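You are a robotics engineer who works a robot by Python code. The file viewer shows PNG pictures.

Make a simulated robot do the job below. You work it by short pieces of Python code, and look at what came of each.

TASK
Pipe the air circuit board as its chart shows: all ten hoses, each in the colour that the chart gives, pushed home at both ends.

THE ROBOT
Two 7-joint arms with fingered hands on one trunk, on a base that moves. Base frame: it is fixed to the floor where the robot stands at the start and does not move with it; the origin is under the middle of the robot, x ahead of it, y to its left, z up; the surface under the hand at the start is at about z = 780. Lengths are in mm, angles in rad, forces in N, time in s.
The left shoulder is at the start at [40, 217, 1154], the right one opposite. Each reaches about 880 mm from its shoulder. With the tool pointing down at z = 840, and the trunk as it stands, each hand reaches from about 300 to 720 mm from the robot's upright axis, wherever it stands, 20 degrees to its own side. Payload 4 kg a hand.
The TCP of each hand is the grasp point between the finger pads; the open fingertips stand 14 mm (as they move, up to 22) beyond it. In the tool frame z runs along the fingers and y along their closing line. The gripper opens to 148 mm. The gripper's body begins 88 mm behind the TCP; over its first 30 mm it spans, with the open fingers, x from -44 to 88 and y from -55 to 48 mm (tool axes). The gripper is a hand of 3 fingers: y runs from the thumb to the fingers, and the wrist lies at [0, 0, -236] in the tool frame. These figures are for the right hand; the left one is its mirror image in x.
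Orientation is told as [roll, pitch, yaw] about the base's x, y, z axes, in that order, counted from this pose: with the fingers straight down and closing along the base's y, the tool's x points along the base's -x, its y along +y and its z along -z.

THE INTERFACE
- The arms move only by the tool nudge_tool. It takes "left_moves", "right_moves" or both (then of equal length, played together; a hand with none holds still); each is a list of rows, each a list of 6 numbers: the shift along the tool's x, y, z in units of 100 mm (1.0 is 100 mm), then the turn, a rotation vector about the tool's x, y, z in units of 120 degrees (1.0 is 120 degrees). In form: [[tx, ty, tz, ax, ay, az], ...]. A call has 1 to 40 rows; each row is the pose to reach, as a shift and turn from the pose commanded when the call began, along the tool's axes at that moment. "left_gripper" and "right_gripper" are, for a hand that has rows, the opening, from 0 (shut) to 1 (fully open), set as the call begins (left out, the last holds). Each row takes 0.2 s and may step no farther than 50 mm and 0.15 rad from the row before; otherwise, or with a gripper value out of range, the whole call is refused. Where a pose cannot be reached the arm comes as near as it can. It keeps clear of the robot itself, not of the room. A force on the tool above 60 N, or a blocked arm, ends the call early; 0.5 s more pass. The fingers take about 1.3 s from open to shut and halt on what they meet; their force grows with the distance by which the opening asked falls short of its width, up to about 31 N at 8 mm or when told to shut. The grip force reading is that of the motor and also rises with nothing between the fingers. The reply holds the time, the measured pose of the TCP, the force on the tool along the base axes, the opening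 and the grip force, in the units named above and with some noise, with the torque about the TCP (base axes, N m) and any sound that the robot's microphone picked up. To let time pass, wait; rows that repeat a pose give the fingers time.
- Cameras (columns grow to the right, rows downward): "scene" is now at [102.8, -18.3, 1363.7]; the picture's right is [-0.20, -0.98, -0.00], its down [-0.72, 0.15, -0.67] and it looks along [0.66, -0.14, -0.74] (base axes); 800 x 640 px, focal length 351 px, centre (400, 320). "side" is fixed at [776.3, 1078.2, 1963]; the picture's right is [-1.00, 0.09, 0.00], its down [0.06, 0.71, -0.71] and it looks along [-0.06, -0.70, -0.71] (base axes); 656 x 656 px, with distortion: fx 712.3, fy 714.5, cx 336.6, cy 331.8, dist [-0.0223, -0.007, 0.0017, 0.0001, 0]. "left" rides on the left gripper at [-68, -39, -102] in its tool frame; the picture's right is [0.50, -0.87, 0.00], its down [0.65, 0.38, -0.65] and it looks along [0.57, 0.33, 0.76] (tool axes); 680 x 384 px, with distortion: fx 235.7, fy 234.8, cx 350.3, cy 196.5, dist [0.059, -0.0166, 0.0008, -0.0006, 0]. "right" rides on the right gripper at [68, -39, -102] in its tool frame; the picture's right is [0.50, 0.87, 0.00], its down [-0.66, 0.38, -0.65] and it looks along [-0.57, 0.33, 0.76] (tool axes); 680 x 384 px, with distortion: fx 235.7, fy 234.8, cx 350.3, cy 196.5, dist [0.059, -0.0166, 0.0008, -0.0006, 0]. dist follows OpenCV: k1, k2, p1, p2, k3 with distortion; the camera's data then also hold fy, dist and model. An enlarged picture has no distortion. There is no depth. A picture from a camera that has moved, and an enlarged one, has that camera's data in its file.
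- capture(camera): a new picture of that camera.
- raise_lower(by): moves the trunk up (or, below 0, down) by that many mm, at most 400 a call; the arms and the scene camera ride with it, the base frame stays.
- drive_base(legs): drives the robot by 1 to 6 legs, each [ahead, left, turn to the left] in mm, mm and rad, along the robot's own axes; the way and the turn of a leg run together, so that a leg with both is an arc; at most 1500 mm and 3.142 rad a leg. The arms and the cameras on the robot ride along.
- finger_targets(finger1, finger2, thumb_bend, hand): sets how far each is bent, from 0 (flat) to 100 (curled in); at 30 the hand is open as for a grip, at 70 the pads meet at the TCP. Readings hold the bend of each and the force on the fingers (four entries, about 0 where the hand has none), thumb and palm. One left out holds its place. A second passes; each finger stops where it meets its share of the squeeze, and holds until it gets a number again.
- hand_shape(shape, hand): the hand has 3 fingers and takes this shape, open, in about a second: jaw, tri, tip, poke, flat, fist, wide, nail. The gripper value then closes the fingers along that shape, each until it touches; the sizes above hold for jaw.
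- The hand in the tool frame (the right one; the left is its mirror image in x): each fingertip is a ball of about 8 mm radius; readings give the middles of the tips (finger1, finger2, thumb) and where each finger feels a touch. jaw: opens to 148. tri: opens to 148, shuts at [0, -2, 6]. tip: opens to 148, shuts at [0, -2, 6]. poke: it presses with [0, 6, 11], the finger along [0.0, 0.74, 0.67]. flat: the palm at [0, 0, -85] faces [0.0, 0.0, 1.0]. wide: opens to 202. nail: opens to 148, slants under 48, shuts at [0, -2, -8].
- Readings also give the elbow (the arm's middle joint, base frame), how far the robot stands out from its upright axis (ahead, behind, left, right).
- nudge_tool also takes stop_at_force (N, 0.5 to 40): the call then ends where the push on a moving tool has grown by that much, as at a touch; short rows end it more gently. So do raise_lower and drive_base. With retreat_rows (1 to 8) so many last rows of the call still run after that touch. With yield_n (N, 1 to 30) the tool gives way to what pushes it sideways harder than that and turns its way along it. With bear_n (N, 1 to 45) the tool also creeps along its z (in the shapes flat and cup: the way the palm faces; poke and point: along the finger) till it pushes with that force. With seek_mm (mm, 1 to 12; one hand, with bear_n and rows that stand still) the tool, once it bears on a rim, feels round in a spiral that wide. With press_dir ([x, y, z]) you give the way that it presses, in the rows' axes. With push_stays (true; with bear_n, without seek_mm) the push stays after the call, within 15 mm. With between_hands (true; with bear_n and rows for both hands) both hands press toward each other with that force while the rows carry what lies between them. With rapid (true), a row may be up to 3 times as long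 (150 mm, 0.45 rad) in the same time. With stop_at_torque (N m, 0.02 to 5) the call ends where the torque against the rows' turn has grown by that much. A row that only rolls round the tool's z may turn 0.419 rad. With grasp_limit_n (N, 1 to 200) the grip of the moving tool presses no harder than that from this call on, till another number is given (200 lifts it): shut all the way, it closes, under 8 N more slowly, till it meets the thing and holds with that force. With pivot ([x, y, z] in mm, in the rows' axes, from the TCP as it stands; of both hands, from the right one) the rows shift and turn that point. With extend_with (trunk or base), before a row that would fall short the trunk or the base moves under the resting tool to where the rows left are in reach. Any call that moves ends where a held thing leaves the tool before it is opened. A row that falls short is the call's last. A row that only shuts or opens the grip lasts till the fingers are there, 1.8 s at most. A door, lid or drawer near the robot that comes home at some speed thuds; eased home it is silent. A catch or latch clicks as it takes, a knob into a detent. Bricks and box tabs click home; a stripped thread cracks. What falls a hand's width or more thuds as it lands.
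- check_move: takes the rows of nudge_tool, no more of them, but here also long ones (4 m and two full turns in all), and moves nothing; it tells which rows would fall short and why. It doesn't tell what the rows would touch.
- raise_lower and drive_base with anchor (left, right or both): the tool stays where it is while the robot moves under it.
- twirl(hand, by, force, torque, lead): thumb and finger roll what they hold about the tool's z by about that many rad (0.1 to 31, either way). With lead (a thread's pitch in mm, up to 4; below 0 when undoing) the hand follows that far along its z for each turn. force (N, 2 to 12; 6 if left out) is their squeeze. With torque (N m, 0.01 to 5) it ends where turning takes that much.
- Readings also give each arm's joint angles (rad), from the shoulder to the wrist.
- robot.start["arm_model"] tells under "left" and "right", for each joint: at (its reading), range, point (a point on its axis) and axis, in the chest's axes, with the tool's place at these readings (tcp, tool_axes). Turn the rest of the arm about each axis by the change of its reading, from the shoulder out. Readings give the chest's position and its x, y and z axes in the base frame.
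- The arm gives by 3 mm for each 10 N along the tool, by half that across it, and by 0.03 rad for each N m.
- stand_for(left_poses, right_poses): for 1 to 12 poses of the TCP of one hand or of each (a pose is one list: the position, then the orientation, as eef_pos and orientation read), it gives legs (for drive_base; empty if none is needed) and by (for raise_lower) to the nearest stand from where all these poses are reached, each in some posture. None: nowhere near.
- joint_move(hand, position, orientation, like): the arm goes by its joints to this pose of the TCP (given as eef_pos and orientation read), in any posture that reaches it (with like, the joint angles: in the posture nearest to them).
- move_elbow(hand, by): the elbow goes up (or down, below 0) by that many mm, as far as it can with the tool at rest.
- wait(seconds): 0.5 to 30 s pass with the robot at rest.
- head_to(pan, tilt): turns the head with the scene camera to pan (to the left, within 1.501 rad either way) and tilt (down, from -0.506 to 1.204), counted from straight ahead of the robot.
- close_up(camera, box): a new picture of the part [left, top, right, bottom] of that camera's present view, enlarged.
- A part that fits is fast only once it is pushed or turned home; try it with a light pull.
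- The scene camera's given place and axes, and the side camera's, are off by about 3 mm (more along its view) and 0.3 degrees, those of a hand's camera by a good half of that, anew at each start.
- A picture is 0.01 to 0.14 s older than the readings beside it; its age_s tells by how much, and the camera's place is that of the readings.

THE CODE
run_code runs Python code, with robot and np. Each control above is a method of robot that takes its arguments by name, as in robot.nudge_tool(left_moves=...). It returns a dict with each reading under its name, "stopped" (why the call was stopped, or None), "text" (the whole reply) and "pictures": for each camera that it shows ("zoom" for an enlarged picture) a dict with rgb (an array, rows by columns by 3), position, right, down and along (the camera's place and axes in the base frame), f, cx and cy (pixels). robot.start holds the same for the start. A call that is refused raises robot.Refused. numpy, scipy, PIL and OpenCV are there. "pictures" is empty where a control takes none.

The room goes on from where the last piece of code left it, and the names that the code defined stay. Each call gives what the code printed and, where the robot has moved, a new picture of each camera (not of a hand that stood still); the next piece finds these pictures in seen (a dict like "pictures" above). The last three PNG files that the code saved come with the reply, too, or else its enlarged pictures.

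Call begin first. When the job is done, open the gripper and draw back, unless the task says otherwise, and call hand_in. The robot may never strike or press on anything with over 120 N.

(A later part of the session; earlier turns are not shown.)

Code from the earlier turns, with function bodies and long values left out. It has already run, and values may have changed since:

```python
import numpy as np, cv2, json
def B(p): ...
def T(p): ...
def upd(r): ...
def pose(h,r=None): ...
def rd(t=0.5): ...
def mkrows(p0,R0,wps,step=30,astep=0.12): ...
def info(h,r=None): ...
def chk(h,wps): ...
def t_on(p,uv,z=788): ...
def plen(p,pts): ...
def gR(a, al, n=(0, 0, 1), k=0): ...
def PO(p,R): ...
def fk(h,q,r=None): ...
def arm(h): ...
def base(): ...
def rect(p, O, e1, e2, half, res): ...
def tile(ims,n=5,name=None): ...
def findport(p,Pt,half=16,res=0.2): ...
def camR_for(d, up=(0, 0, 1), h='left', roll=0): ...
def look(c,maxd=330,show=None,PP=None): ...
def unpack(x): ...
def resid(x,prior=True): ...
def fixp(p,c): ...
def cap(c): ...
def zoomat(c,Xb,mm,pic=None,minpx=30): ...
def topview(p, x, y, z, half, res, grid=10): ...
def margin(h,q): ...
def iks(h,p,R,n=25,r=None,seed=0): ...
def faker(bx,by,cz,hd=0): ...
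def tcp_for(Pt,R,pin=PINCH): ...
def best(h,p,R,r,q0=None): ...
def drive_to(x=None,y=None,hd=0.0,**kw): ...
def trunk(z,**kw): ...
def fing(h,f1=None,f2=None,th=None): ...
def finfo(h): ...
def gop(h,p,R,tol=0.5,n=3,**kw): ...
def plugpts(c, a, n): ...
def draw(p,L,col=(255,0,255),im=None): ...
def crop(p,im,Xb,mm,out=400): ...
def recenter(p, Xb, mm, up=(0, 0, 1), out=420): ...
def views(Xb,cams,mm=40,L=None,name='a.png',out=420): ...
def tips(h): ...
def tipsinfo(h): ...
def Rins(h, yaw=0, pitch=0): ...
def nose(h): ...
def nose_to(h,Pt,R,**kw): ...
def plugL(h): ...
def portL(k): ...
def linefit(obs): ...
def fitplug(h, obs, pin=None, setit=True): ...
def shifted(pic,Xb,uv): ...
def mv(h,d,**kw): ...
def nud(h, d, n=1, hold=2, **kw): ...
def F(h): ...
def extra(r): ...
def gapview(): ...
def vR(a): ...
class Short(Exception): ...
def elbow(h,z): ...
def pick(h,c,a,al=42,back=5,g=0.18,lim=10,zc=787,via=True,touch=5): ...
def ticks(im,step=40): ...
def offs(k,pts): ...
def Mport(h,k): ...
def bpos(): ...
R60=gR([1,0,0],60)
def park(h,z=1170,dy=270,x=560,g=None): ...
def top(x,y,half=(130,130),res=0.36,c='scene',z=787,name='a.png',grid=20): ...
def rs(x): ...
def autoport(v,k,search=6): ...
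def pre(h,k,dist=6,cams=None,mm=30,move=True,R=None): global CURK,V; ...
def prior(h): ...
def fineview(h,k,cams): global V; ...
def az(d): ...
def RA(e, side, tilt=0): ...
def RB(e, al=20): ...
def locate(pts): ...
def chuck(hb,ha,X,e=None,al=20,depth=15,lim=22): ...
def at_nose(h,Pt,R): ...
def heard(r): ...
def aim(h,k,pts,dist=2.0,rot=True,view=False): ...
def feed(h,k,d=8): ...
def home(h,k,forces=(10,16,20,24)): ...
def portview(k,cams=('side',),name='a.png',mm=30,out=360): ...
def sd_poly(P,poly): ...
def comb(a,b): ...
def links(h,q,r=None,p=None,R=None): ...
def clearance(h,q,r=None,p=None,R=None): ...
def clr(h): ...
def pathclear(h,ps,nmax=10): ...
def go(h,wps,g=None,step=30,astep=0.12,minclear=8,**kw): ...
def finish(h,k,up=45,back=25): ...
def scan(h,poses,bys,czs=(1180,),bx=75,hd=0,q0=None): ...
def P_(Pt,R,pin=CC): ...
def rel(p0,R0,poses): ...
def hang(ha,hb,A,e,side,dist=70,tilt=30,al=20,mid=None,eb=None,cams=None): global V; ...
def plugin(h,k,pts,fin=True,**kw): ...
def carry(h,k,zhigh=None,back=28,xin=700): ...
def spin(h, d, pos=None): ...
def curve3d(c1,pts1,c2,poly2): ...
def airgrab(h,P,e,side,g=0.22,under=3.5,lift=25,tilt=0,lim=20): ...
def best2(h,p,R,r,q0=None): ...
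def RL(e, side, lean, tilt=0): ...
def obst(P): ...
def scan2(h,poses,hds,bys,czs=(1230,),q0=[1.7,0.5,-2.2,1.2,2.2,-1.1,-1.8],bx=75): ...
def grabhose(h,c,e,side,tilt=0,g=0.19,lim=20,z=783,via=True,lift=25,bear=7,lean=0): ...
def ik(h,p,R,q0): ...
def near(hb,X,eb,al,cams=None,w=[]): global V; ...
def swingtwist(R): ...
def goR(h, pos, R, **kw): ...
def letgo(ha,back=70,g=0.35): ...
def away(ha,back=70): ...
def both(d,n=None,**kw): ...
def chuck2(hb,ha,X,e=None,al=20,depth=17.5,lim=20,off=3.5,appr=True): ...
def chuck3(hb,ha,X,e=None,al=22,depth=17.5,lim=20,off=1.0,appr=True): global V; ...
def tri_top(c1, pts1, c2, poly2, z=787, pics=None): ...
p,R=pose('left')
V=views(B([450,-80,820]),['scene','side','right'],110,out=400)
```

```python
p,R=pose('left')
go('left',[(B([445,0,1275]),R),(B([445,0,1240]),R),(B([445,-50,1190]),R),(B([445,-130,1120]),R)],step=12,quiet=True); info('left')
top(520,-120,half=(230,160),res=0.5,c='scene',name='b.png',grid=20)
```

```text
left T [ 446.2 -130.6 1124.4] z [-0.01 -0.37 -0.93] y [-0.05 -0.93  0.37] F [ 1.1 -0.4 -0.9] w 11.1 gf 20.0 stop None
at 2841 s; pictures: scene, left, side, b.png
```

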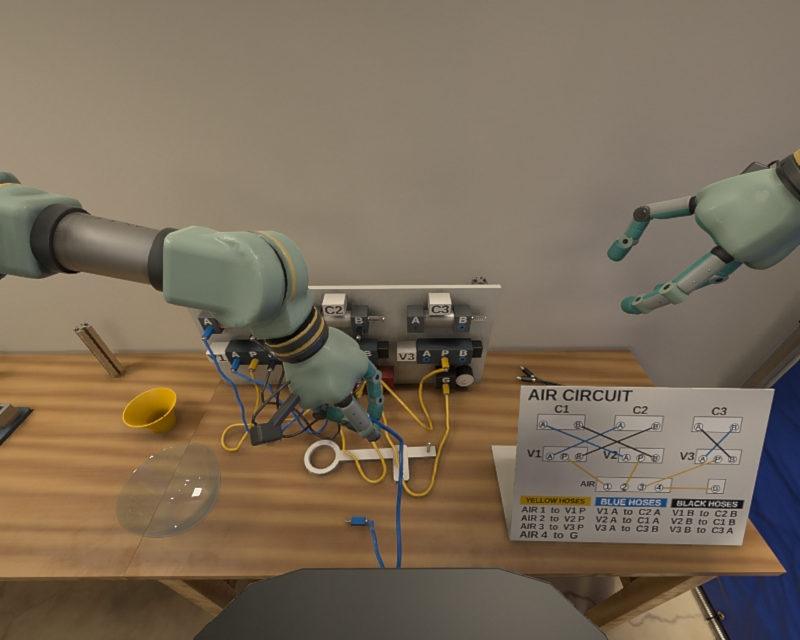

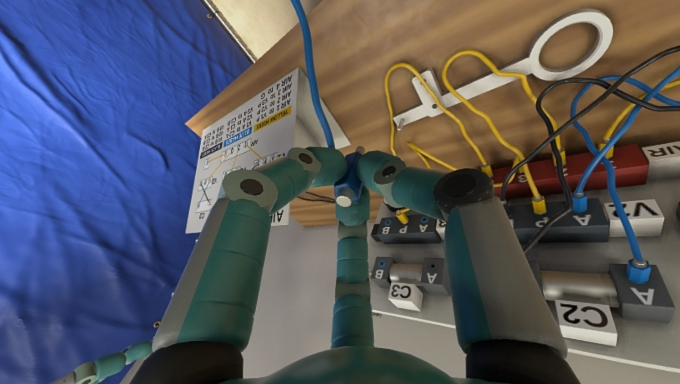

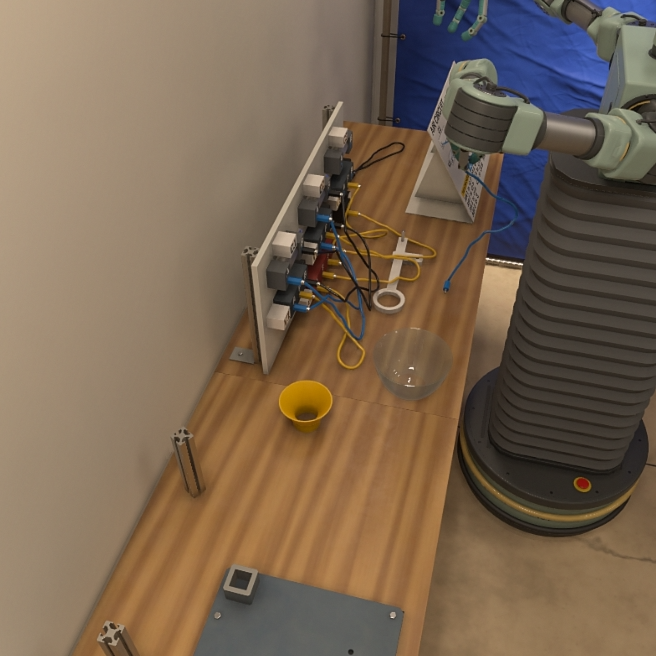

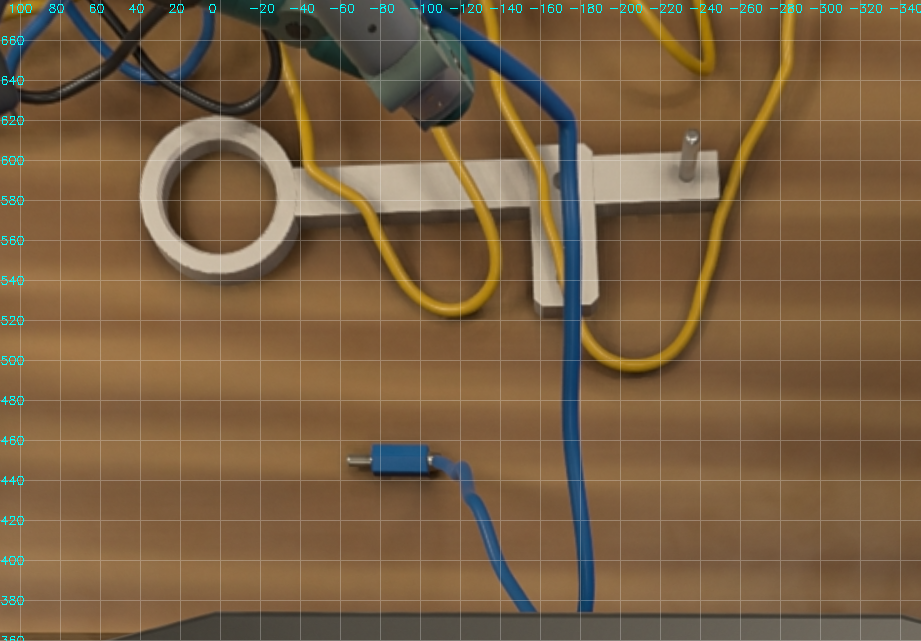

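```python
p,R=pose('left')
go('left',[(B([560,-170,1100]),R)],step=15,quiet=True); info('left'); info('right')
upd(robot.raise_lower(by=-90,anchor='both')); info('left'); info('right'); arm('right'); clr('right'); bpos()
```

```text
left T [ 560.8 -168.7 1098.7] z [-0.01 -0.37 -0.93] y [-0.05 -0.93  0.37] F [-0.3  0.3 -0.1] w 11.1 gf 20.0 stop None
right T [ 539.4 -466.1 1276.1] z [ 0.35  0.35 -0.87] y [-0.78 -0.4  -0.48] F [-0.1  0.1  0.4] w 66.3 gf 0.0 stop None
left T [ 561.  -169.7 1100.7] z [-0.01 -0.37 -0.93] y [-0.05 -0.93  0.37] F [ 1.  -0.2 -0.3] w 11.1 gf 19.8 stop None
right T [ 540.1 -466.  1277.5] z [ 0.35  0.36 -0.87] y [-0.78 -0.41 -0.48] F [-0.7  0.3  0.6] w 66.3 gf 0.1 stop None
right q [1.777, 0.995, -0.867, 1.752, 2.744, -2.381, -1.857] elbow [ 324. -681. 1273.] wrist [ 451. -548. 1484.]
right clear {}
at 2846 s; pictures: scene, left, side
```

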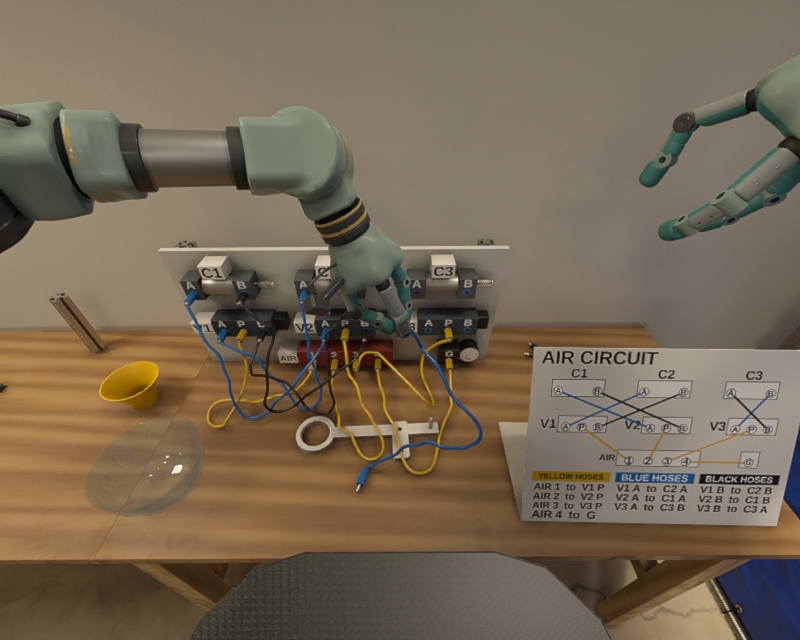

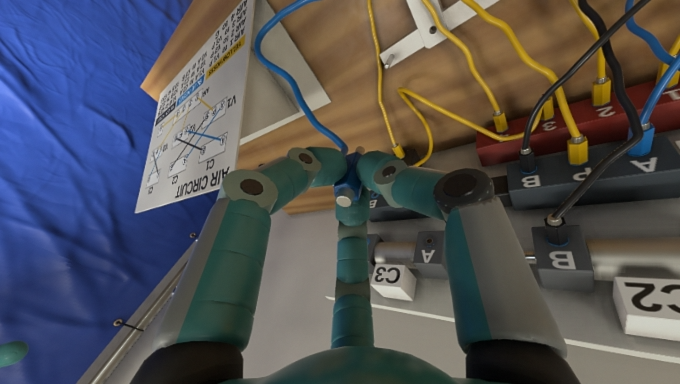

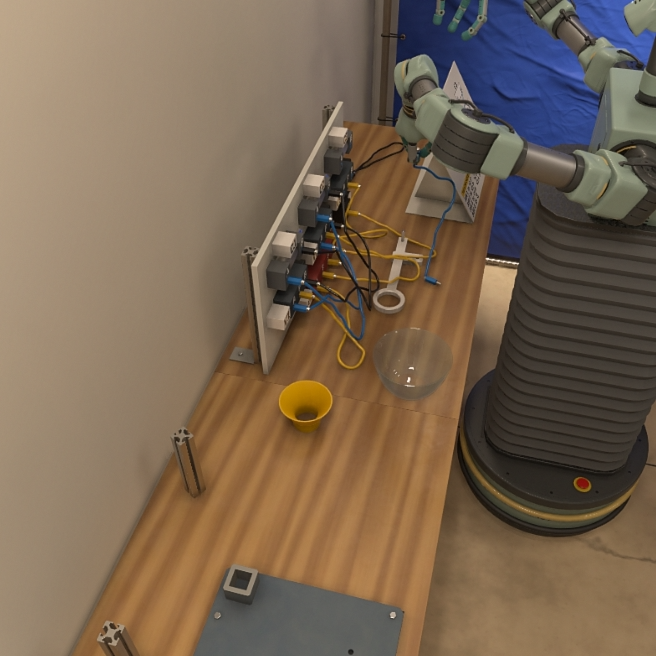

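```python
drive_to(75,-240,anchor='left'); finfo('left')
carry('left','V3A',zhigh=990)
pre('left','V3A',8,cams=['left','side'])
```

```text
base [  77.1 -242.7] -0.002 chest z 1209.0
left bend [68.0, 69.0, 67.0] tips [[-11.1, 6.5, 5.1], [9.9, 4.9, 4.8], [1.0, -11.7, 4.1]] ff [18.8, 19.0, 0.0, 0.1, 18.1, 0.1] gf 19.9 [('left_touch', [[-6.7, 3.5, 4.8], [6.0, 3.2, 4.4], [-0.2, -7.1, 5.8]])]
left q [1.433, 0.133, -2.213, 1.787, 0.644, -1.981, -0.283] elbow [ 478.   -3. 1141.] wrist [ 454. -228.  976.]
left clear {}
left port shift [15. -1.] 0.68 left port [147. 158.] nose [181. 189.] crimp [401. 339.]
side port [ 37. 204.] nose [100. 222.] crimp [458. 269.]
at 2858 s; pictures: scene, right, left, side, a.png
```

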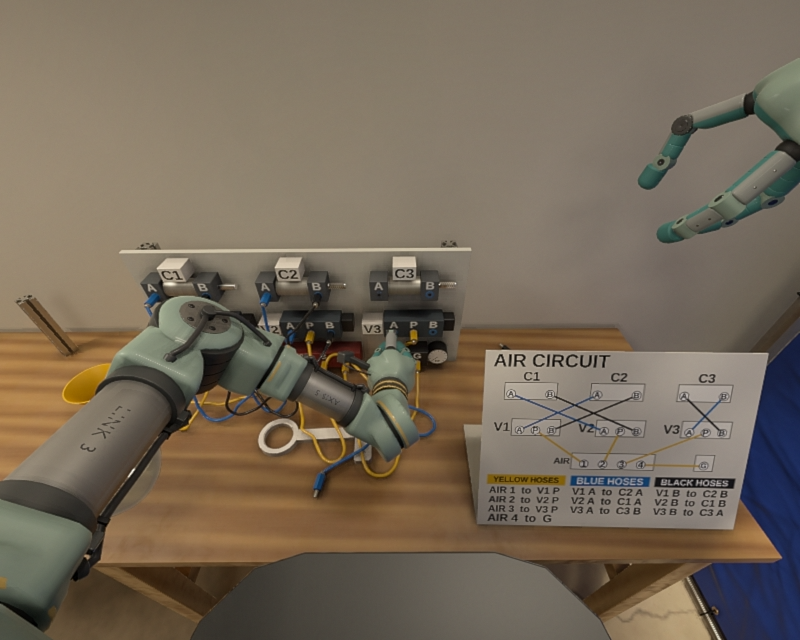

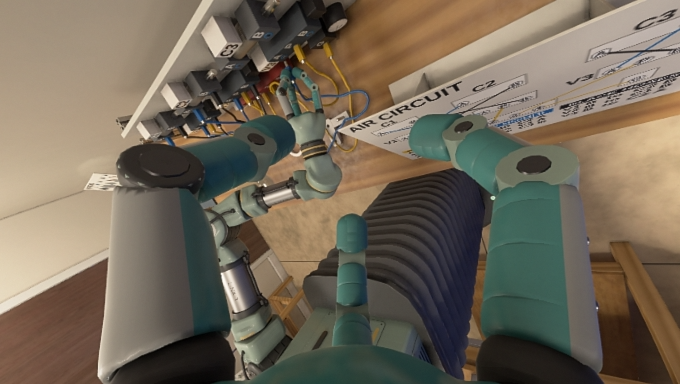

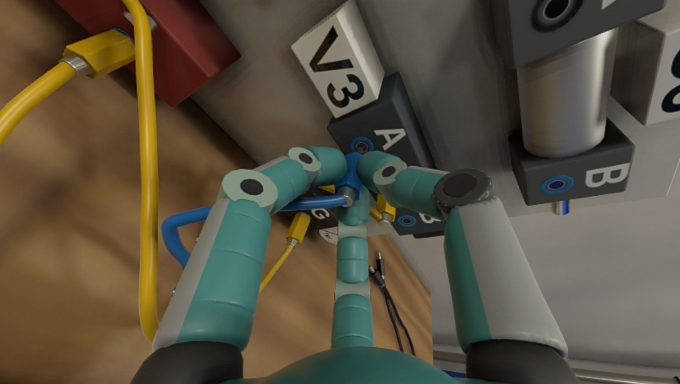

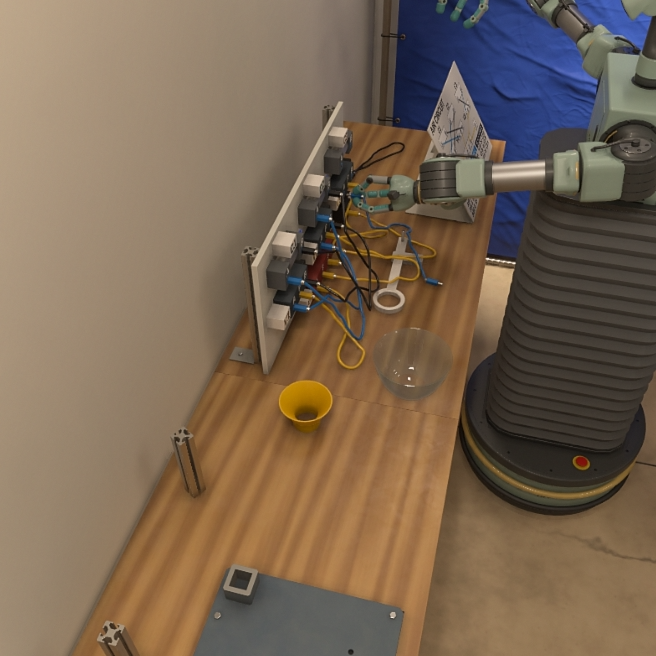

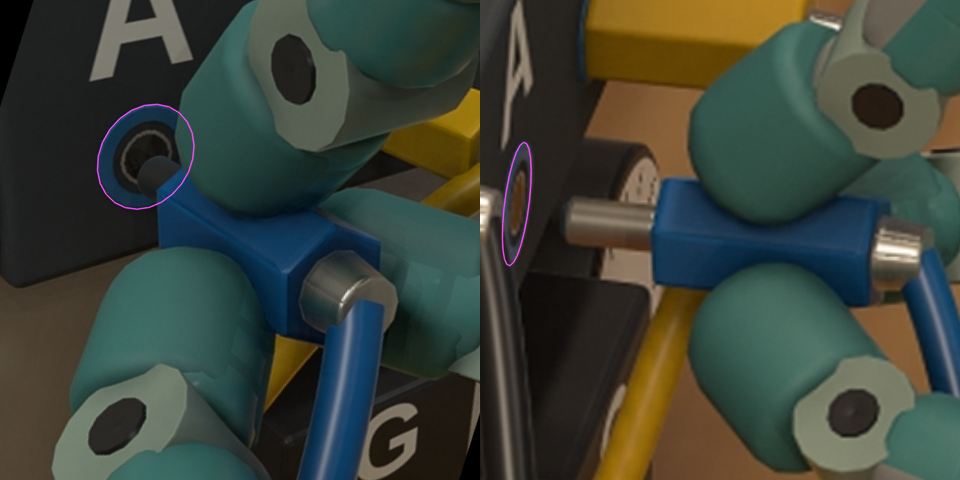

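```python
plugin('left','V3A',{'left':[((158,176),0.4),((367,303),46)],'side':[((86,219),0.4),((177,229),12),((438,259),46)]})
portview('V3A',('side','left'))
```

```text
nose [-1.57 -7.05 32.17] ax [ 0.02 -0.19  0.98] world [ 740.4  -230.38  916.93] [ 1.   -0.03 -0.05] res 0.48
tool z [ 0.98  0.02 -0.19]
left clear {}
feed [ 6.1 -0.8 -1.9] F [-2.6 -1.3 -0.6] None []
10 [6.  0.5 0. ] [-6.  -0.6 -0.4] [-0.01  0.01 -0.03] None []
16 [ 9.8 -0.6  0.3] [-11.8  -0.4   1. ] [-0.01  0.08 -0.02] None ['heard: snap']
snap True
pull [ 5.4 -2.1 -2.4]
held True F after [0.5 0.3 0.9]
at 2873 s; pictures: scene, left, side, a.png
```

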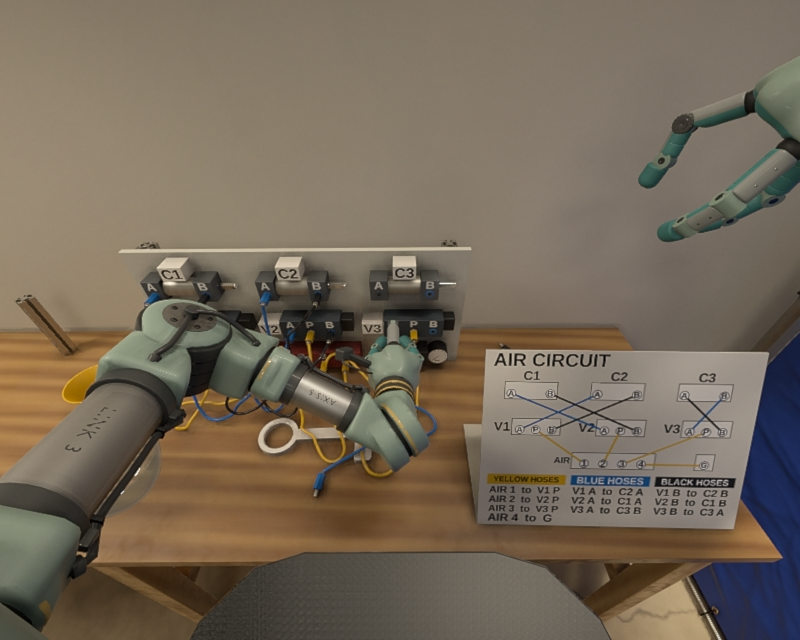

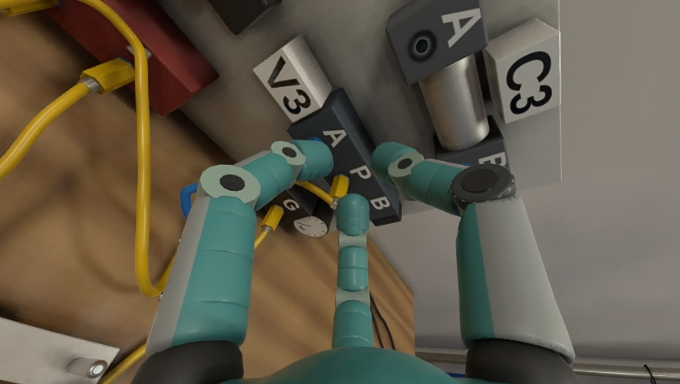

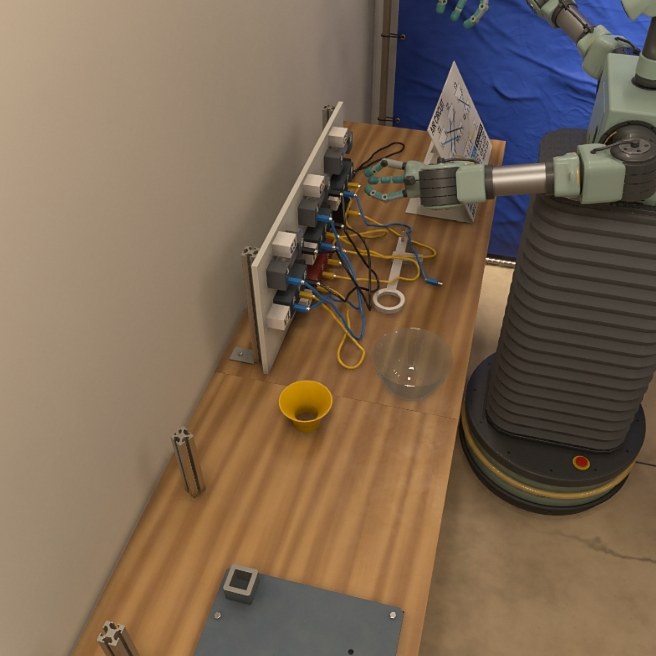

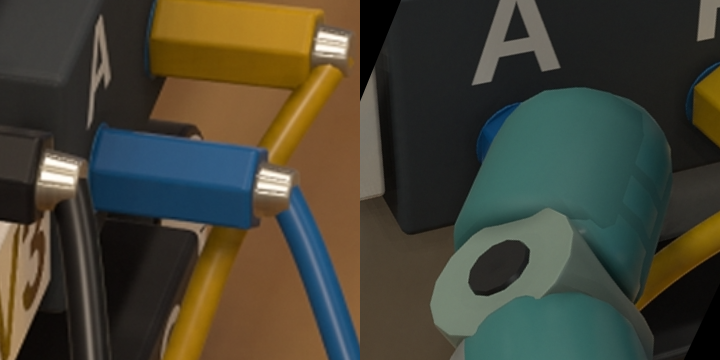

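```python
nud('left',[-15,0,20]); b=bpos()
go('left',[(B([620,-180,1130]),R60),(B([520,b[1]+315,1170]),R60)],quiet=True); info('left'); arm('left')
top(590,-200,half=(200,190),res=0.5,c='scene',name='b.png',grid=20)
info('right');arm('right')
```

```text
left T [ 517.5   74.  1171.1] z [ 0.5  -0.01 -0.87] y [-0.87 -0.   -0.5 ] F [ 0.7 -0.3  1.1] w 24.9 gf 0.0 stop None
left q [2.049, 1.199, -1.496, 2.253, 2.218, -1.957, -1.447] elbow [ 259.  304. 1286.] wrist [ 395.   77. 1377.]
right T [ 542.7 -539.1 1274.9] z [ 0.35  0.35 -0.87] y [-0.78 -0.41 -0.48] F [-0.1 -0.8 -0.8] w 66.3 gf 0.1 stop None
right q [1.77, 0.995, -0.864, 1.752, 2.737, -2.377, -1.862] elbow [ 326. -753. 1275.] wrist [ 454. -620. 1485.]
at 2879 s; pictures: scene, left, side, b.png
```

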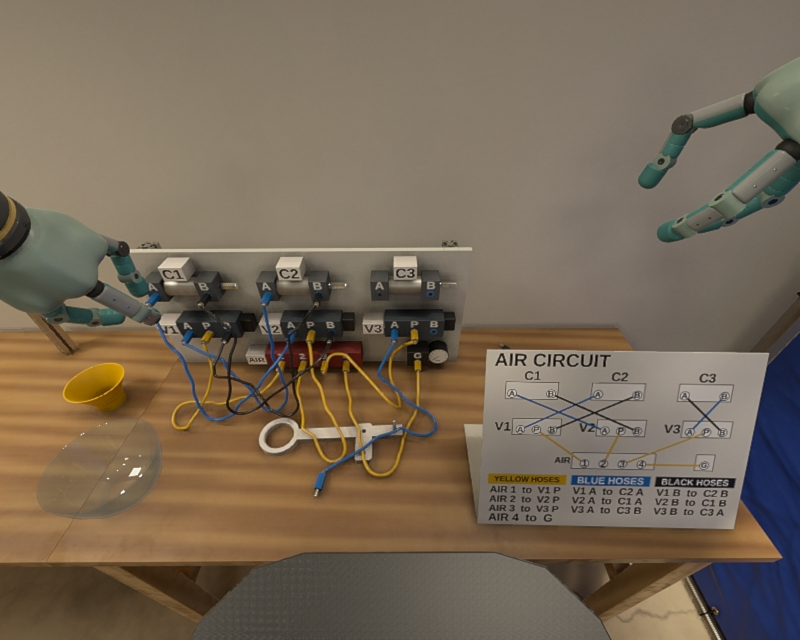

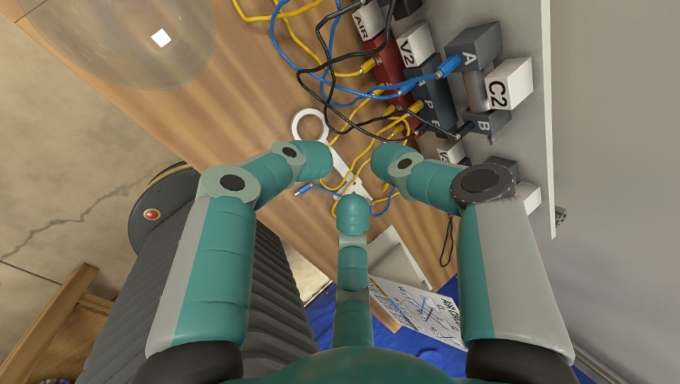

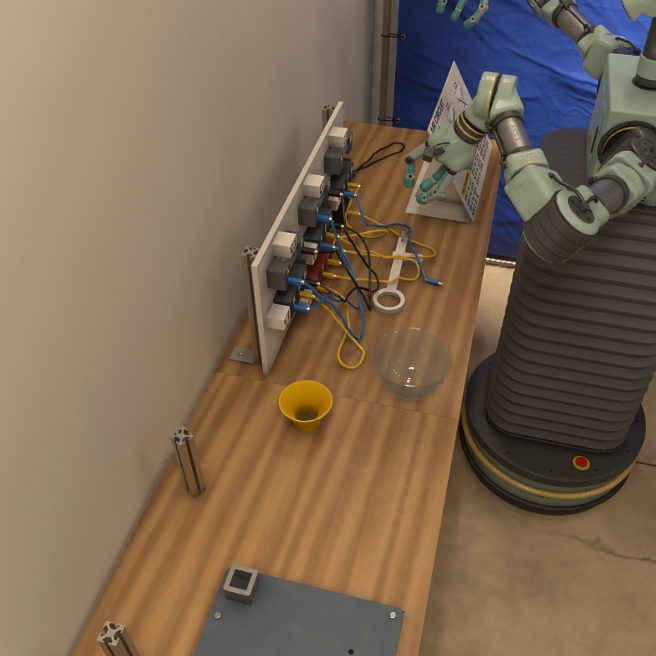

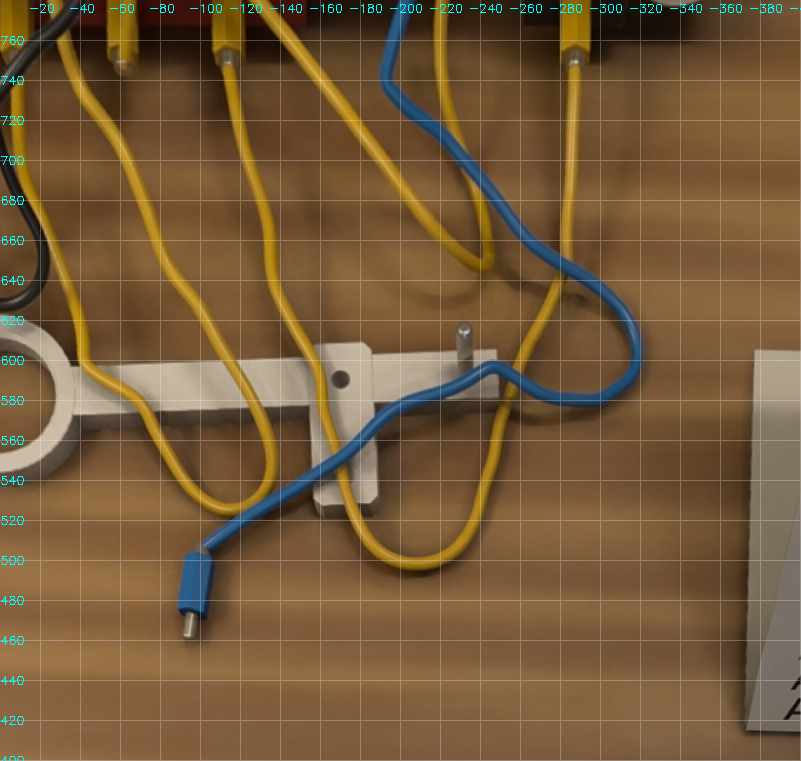

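```python
print(R60.round(2), T(R60[:,0]),T(R60[:,1]),T(R60[:,2]))
```

```text
[[-0.33 -0.82  0.47]
 [-0.94  0.29 -0.17]
 [ 0.   -0.5  -0.87]] [ 0. -1.  0.] [-0.87 -0.   -0.5 ] [ 0.5   0.   -0.87]
at 2879 s; pictures: none, as the robot has not moved
```

```python
goR('left',[500,-60,1000],RA(177,-1),g=0.22); goR('left',[488,-97,870],RA(177,-1)); info('left'); arm('left'); clr('left')
top(500,-110,half=(80,70),res=0.25,c='left',name='b.png',grid=10)
```

```text
left T [489.1 -98.  873.9] z [-0. -0. -1.] y [-0.05 -1.    0.  ] F [0.2 0.2 0.4] w 32.0 gf 0.1 stop None
left q [1.595, 0.621, -1.951, 2.073, 1.827, -1.466, 0.276] elbow [ 432.  162. 1204.] wrist [ 487.  -95. 1110.]
left clear {}
at 2884 s; pictures: scene, left, side, b.png
```

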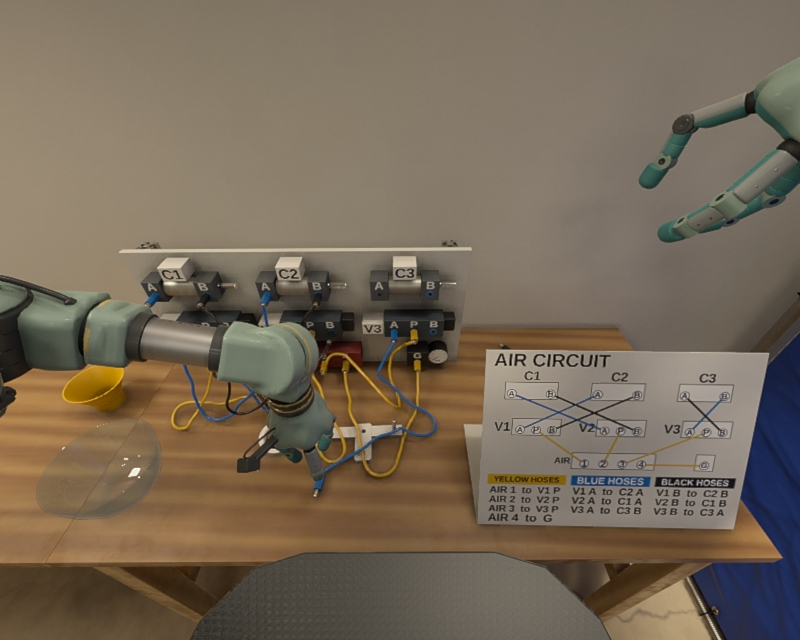

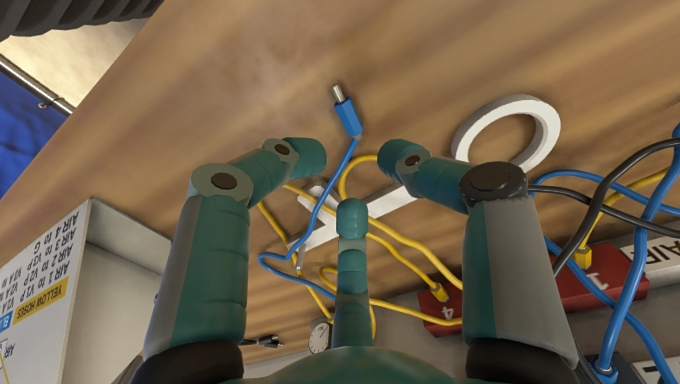

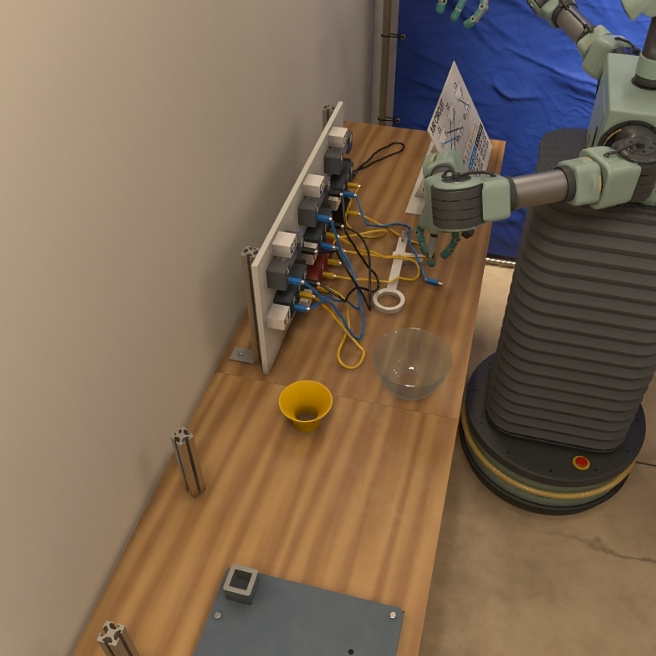

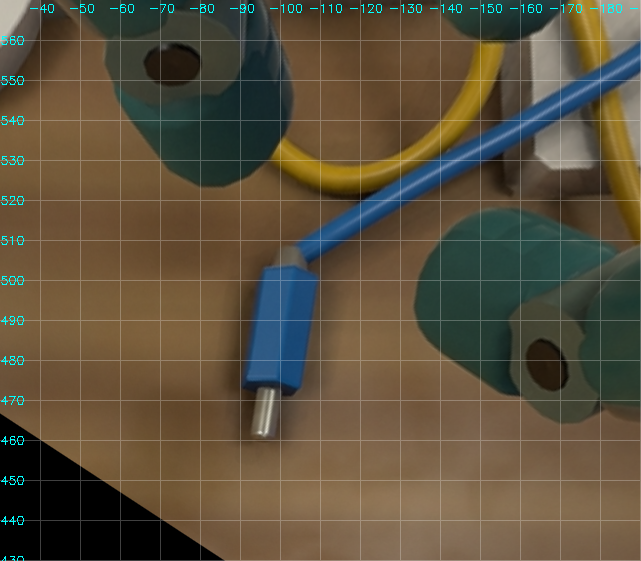

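```python
grabhose('left',(487,-99.3),164,-1,g=0.19,lim=10,via=False,lift=35); finfo('left')
```

```text
left clear {}
down: tips [[466.5, -104.5, 789.7], [503.1, -116.0, 789.0], [494.1, -78.2, 790.3]] F [-1.   0.3  5.3] [1.4, 3.8, 0.0, 0.0, 1.1, 0.0]
shut z [789.4 790.9 790.1] [-1.7 -0.1  6.8]
left clear {}
tips [[-13.0, 8.1, 5.1], [11.9, 7.2, 4.8], [-0.9, -17.9, 4.8]] w 19.5 None
left bend [66.0, 67.0, 64.0] tips [[-13.0, 8.1, 5.1], [11.9, 7.2, 4.8], [-0.9, -17.9, 4.8]] ff [5.4, 3.6, 0.0, 0.0, 7.6, 0.0] gf 7.4 [('left_touch', [[-9.8, 5.4, 5.0], [10.3, 1.8, 6.8], [0.9, -11.5, 5.4]])]
at 2896 s; pictures: scene, left, side
```

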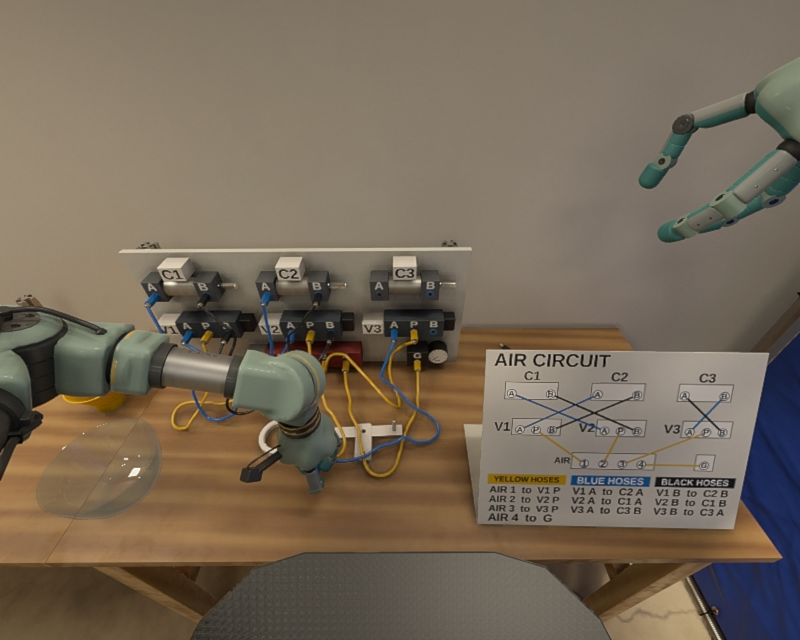

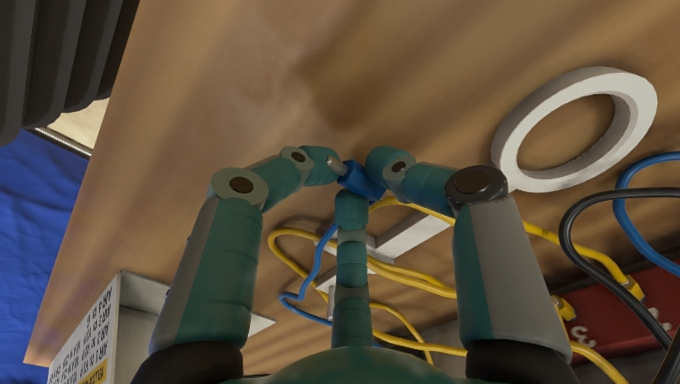

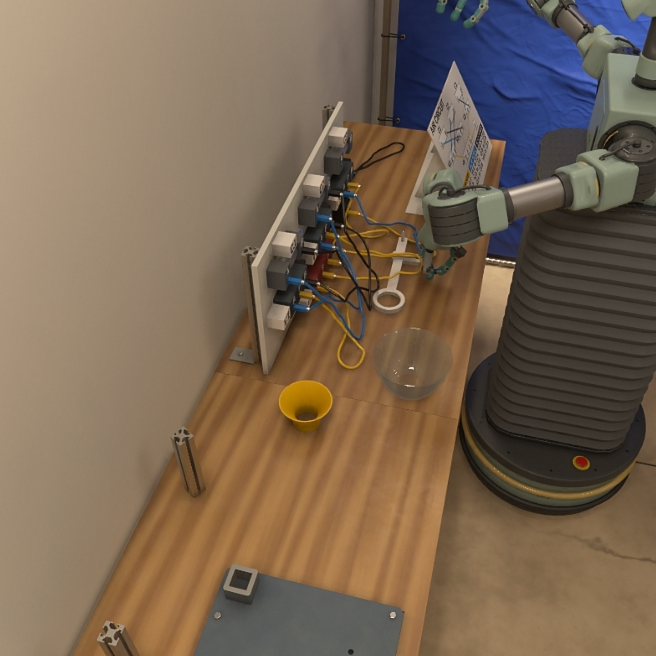

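```python
go('left',[(B([420,-120,822]),RA(140,-1))],step=10,quiet=True); info('left'); arm('left'); clr('left')
top(540,-200,half=(170,170),res=0.5,c='scene',name='b.png',grid=20)
```

```text
left T [ 420.6 -119.1  821.6] z [-0. -0. -1.] y [-0.65 -0.76  0.  ] F [0.4 0.1 0.2] w 19.3 gf 6.9 stop None
left q [1.442, 0.564, -1.995, 2.231, 1.597, -1.492, -0.084] elbow [ 437.  144. 1157.] wrist [ 416. -118. 1061.]
left clear {}
at 2898 s; pictures: scene, left, side, b.png
```

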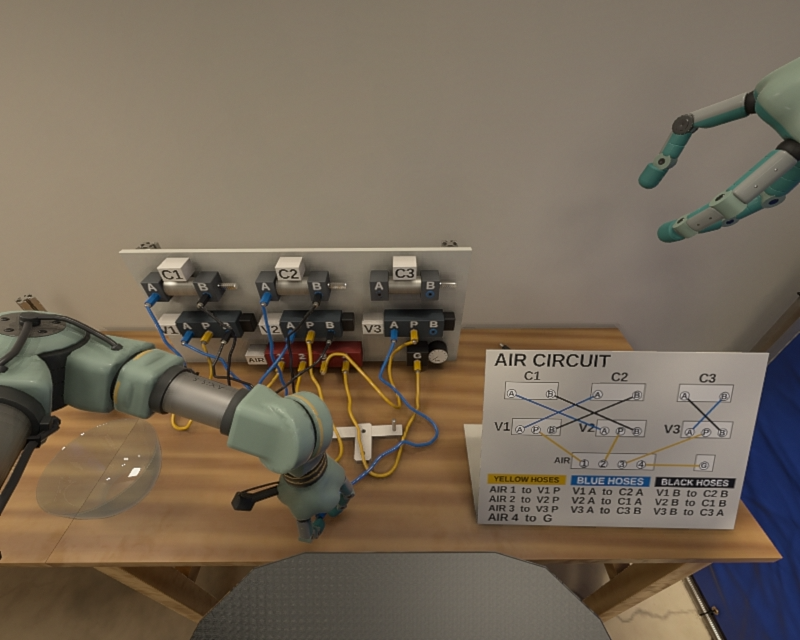

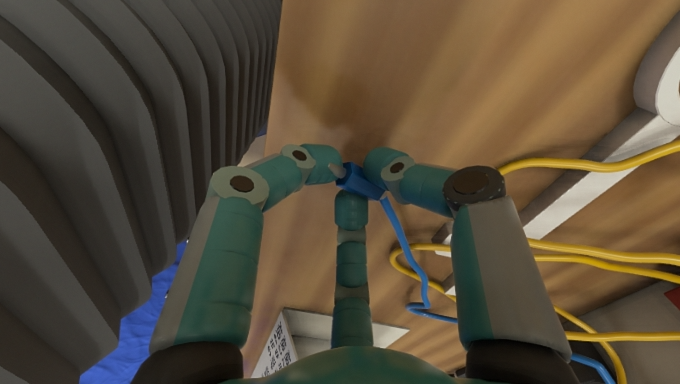

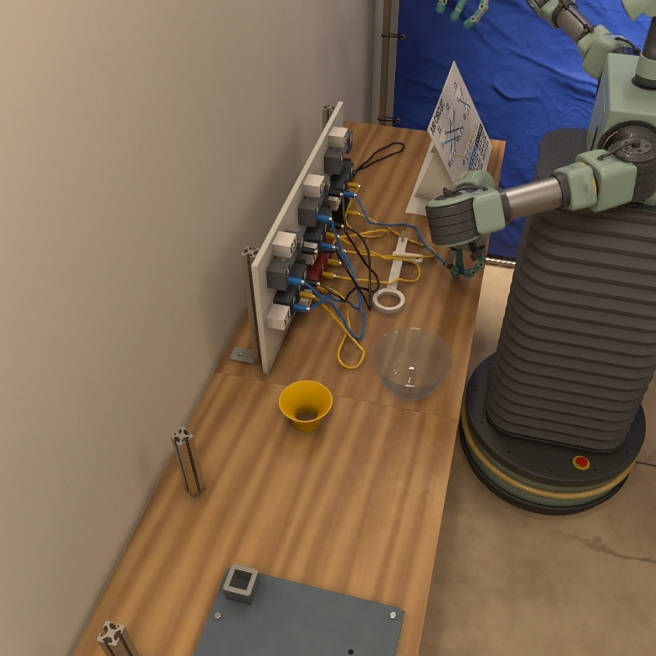

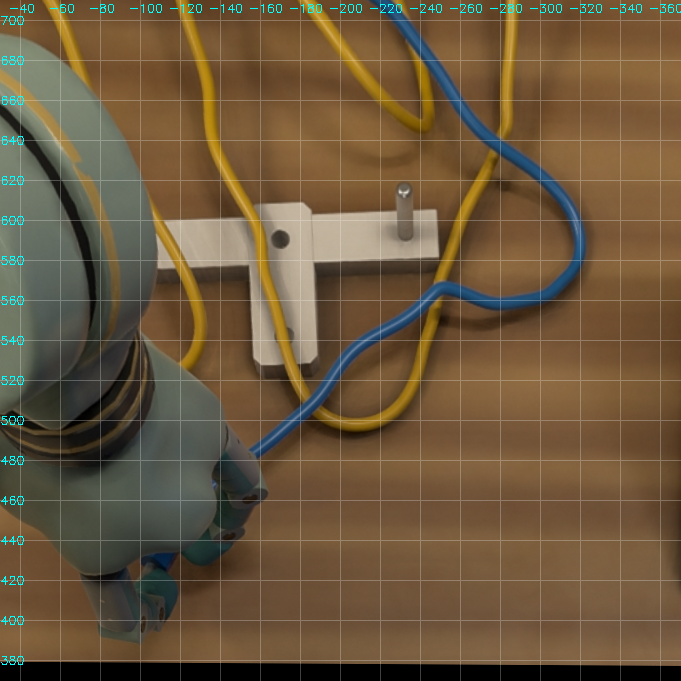

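```python
go('left',[(B([418,-72,818]),RA(130,-1))],step=10,quiet=True)
r=go('left',[(B([418,-72,790]),RA(130,-1))],step=4,stop_at_force=4,quiet=True); print(r['stopped'],np.array(tips('left')).round(1))
nud('left',[0,0,0],hold=5,left_gripper=0.24); nud('left',[0,0,60],n=4,hold=0)
b=bpos(); go('left',[(B([480,0,1000]),RA(150,-1)),(B([520,b[1]+315,1170]),R60)],quiet=True)
top(540,-200,half=(190,190),res=0.5,c='scene',name='b.png',grid=20)
```

```text
stopped in row 7 (left hand): the force on the tool changed by as much as was asked; the commanded pose now lies on the row's line, as far along as the tool got [[405.  -66.3 790. ]
 [419.9 -86.2 790. ]
 [429.9 -62.8 790.8]]
at 2910 s; pictures: scene, left, side, b.png
```

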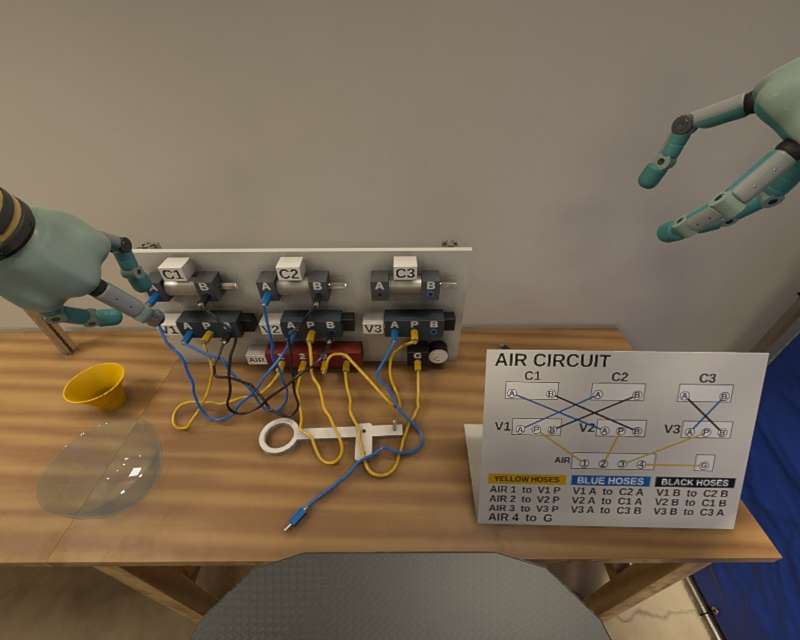

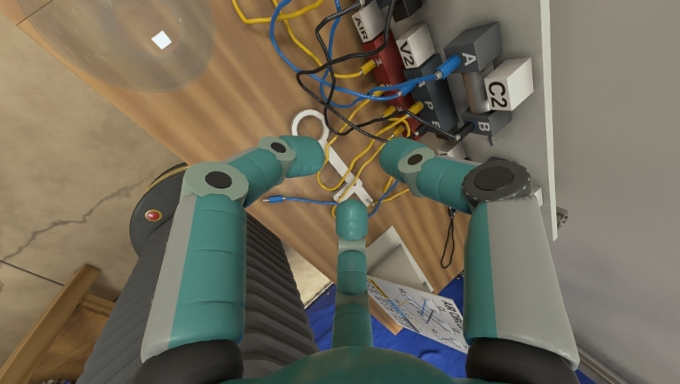

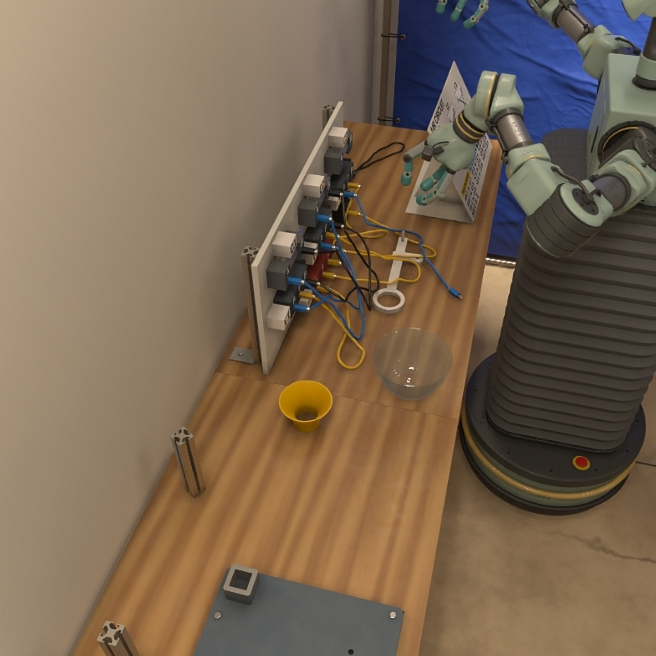

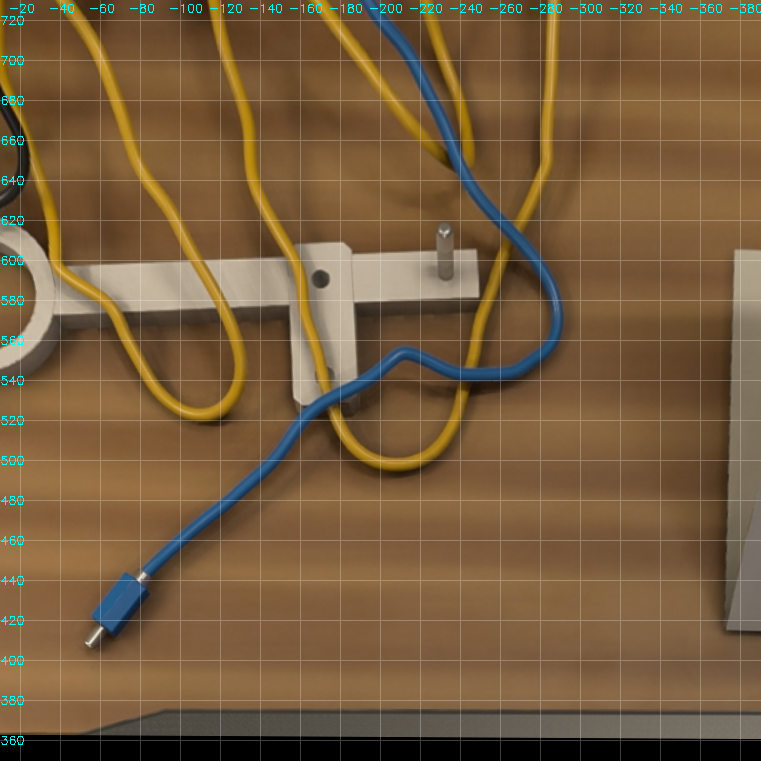

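```python
trunk(1235); drive_to(72,-150); drive_to(72,-150,hd=0.8); upd(robot.head_to(pan=-0.8,tilt=0.7)); info('right'); info('left'); clr('right'); clr('left')
drive_to(76,-690,hd=0.81); info('right'); arm('right'); clr('right'); clr('left')
top(760,-610,half=(190,130),res=0.4,c='side',name='b.png',grid=20)
```

```text
base [  70.2 -147.8] -0.001 chest z 1232.5
base [  75.6 -151.6] 0.793 chest z 1232.2
right T [ 611.9  -25.8 1301.9] z [-0.    0.5  -0.86] y [-0.26 -0.84 -0.48] F [-0.4  0.1 -0.1] w 66.3 gf 0.1 stop None
left T [ 159.9  386.1 1195.7] z [ 0.35  0.36 -0.87] y [-0.61 -0.61 -0.5 ] F [ 1.2 -0.1  0. ] w 35.1 gf 0.0 stop None
right clear {}
left clear {}
base [  83.1 -690.8] 0.821 chest z 1231.2
right T [ 618.4 -553.7 1301.7] z [-0.02  0.5  -0.87] y [-0.24 -0.84 -0.48] F [ 0.7  0.4 -0.6] w 66.3 gf 0.0 stop None
right q [1.778, 0.991, -0.869, 1.745, 2.745, -2.386, -1.857] elbow [ 624. -855. 1297.] wrist [ 615. -671. 1508.]
right clear {}
left clear {}
at 2922 s; pictures: scene, right, left, side, b.png
```

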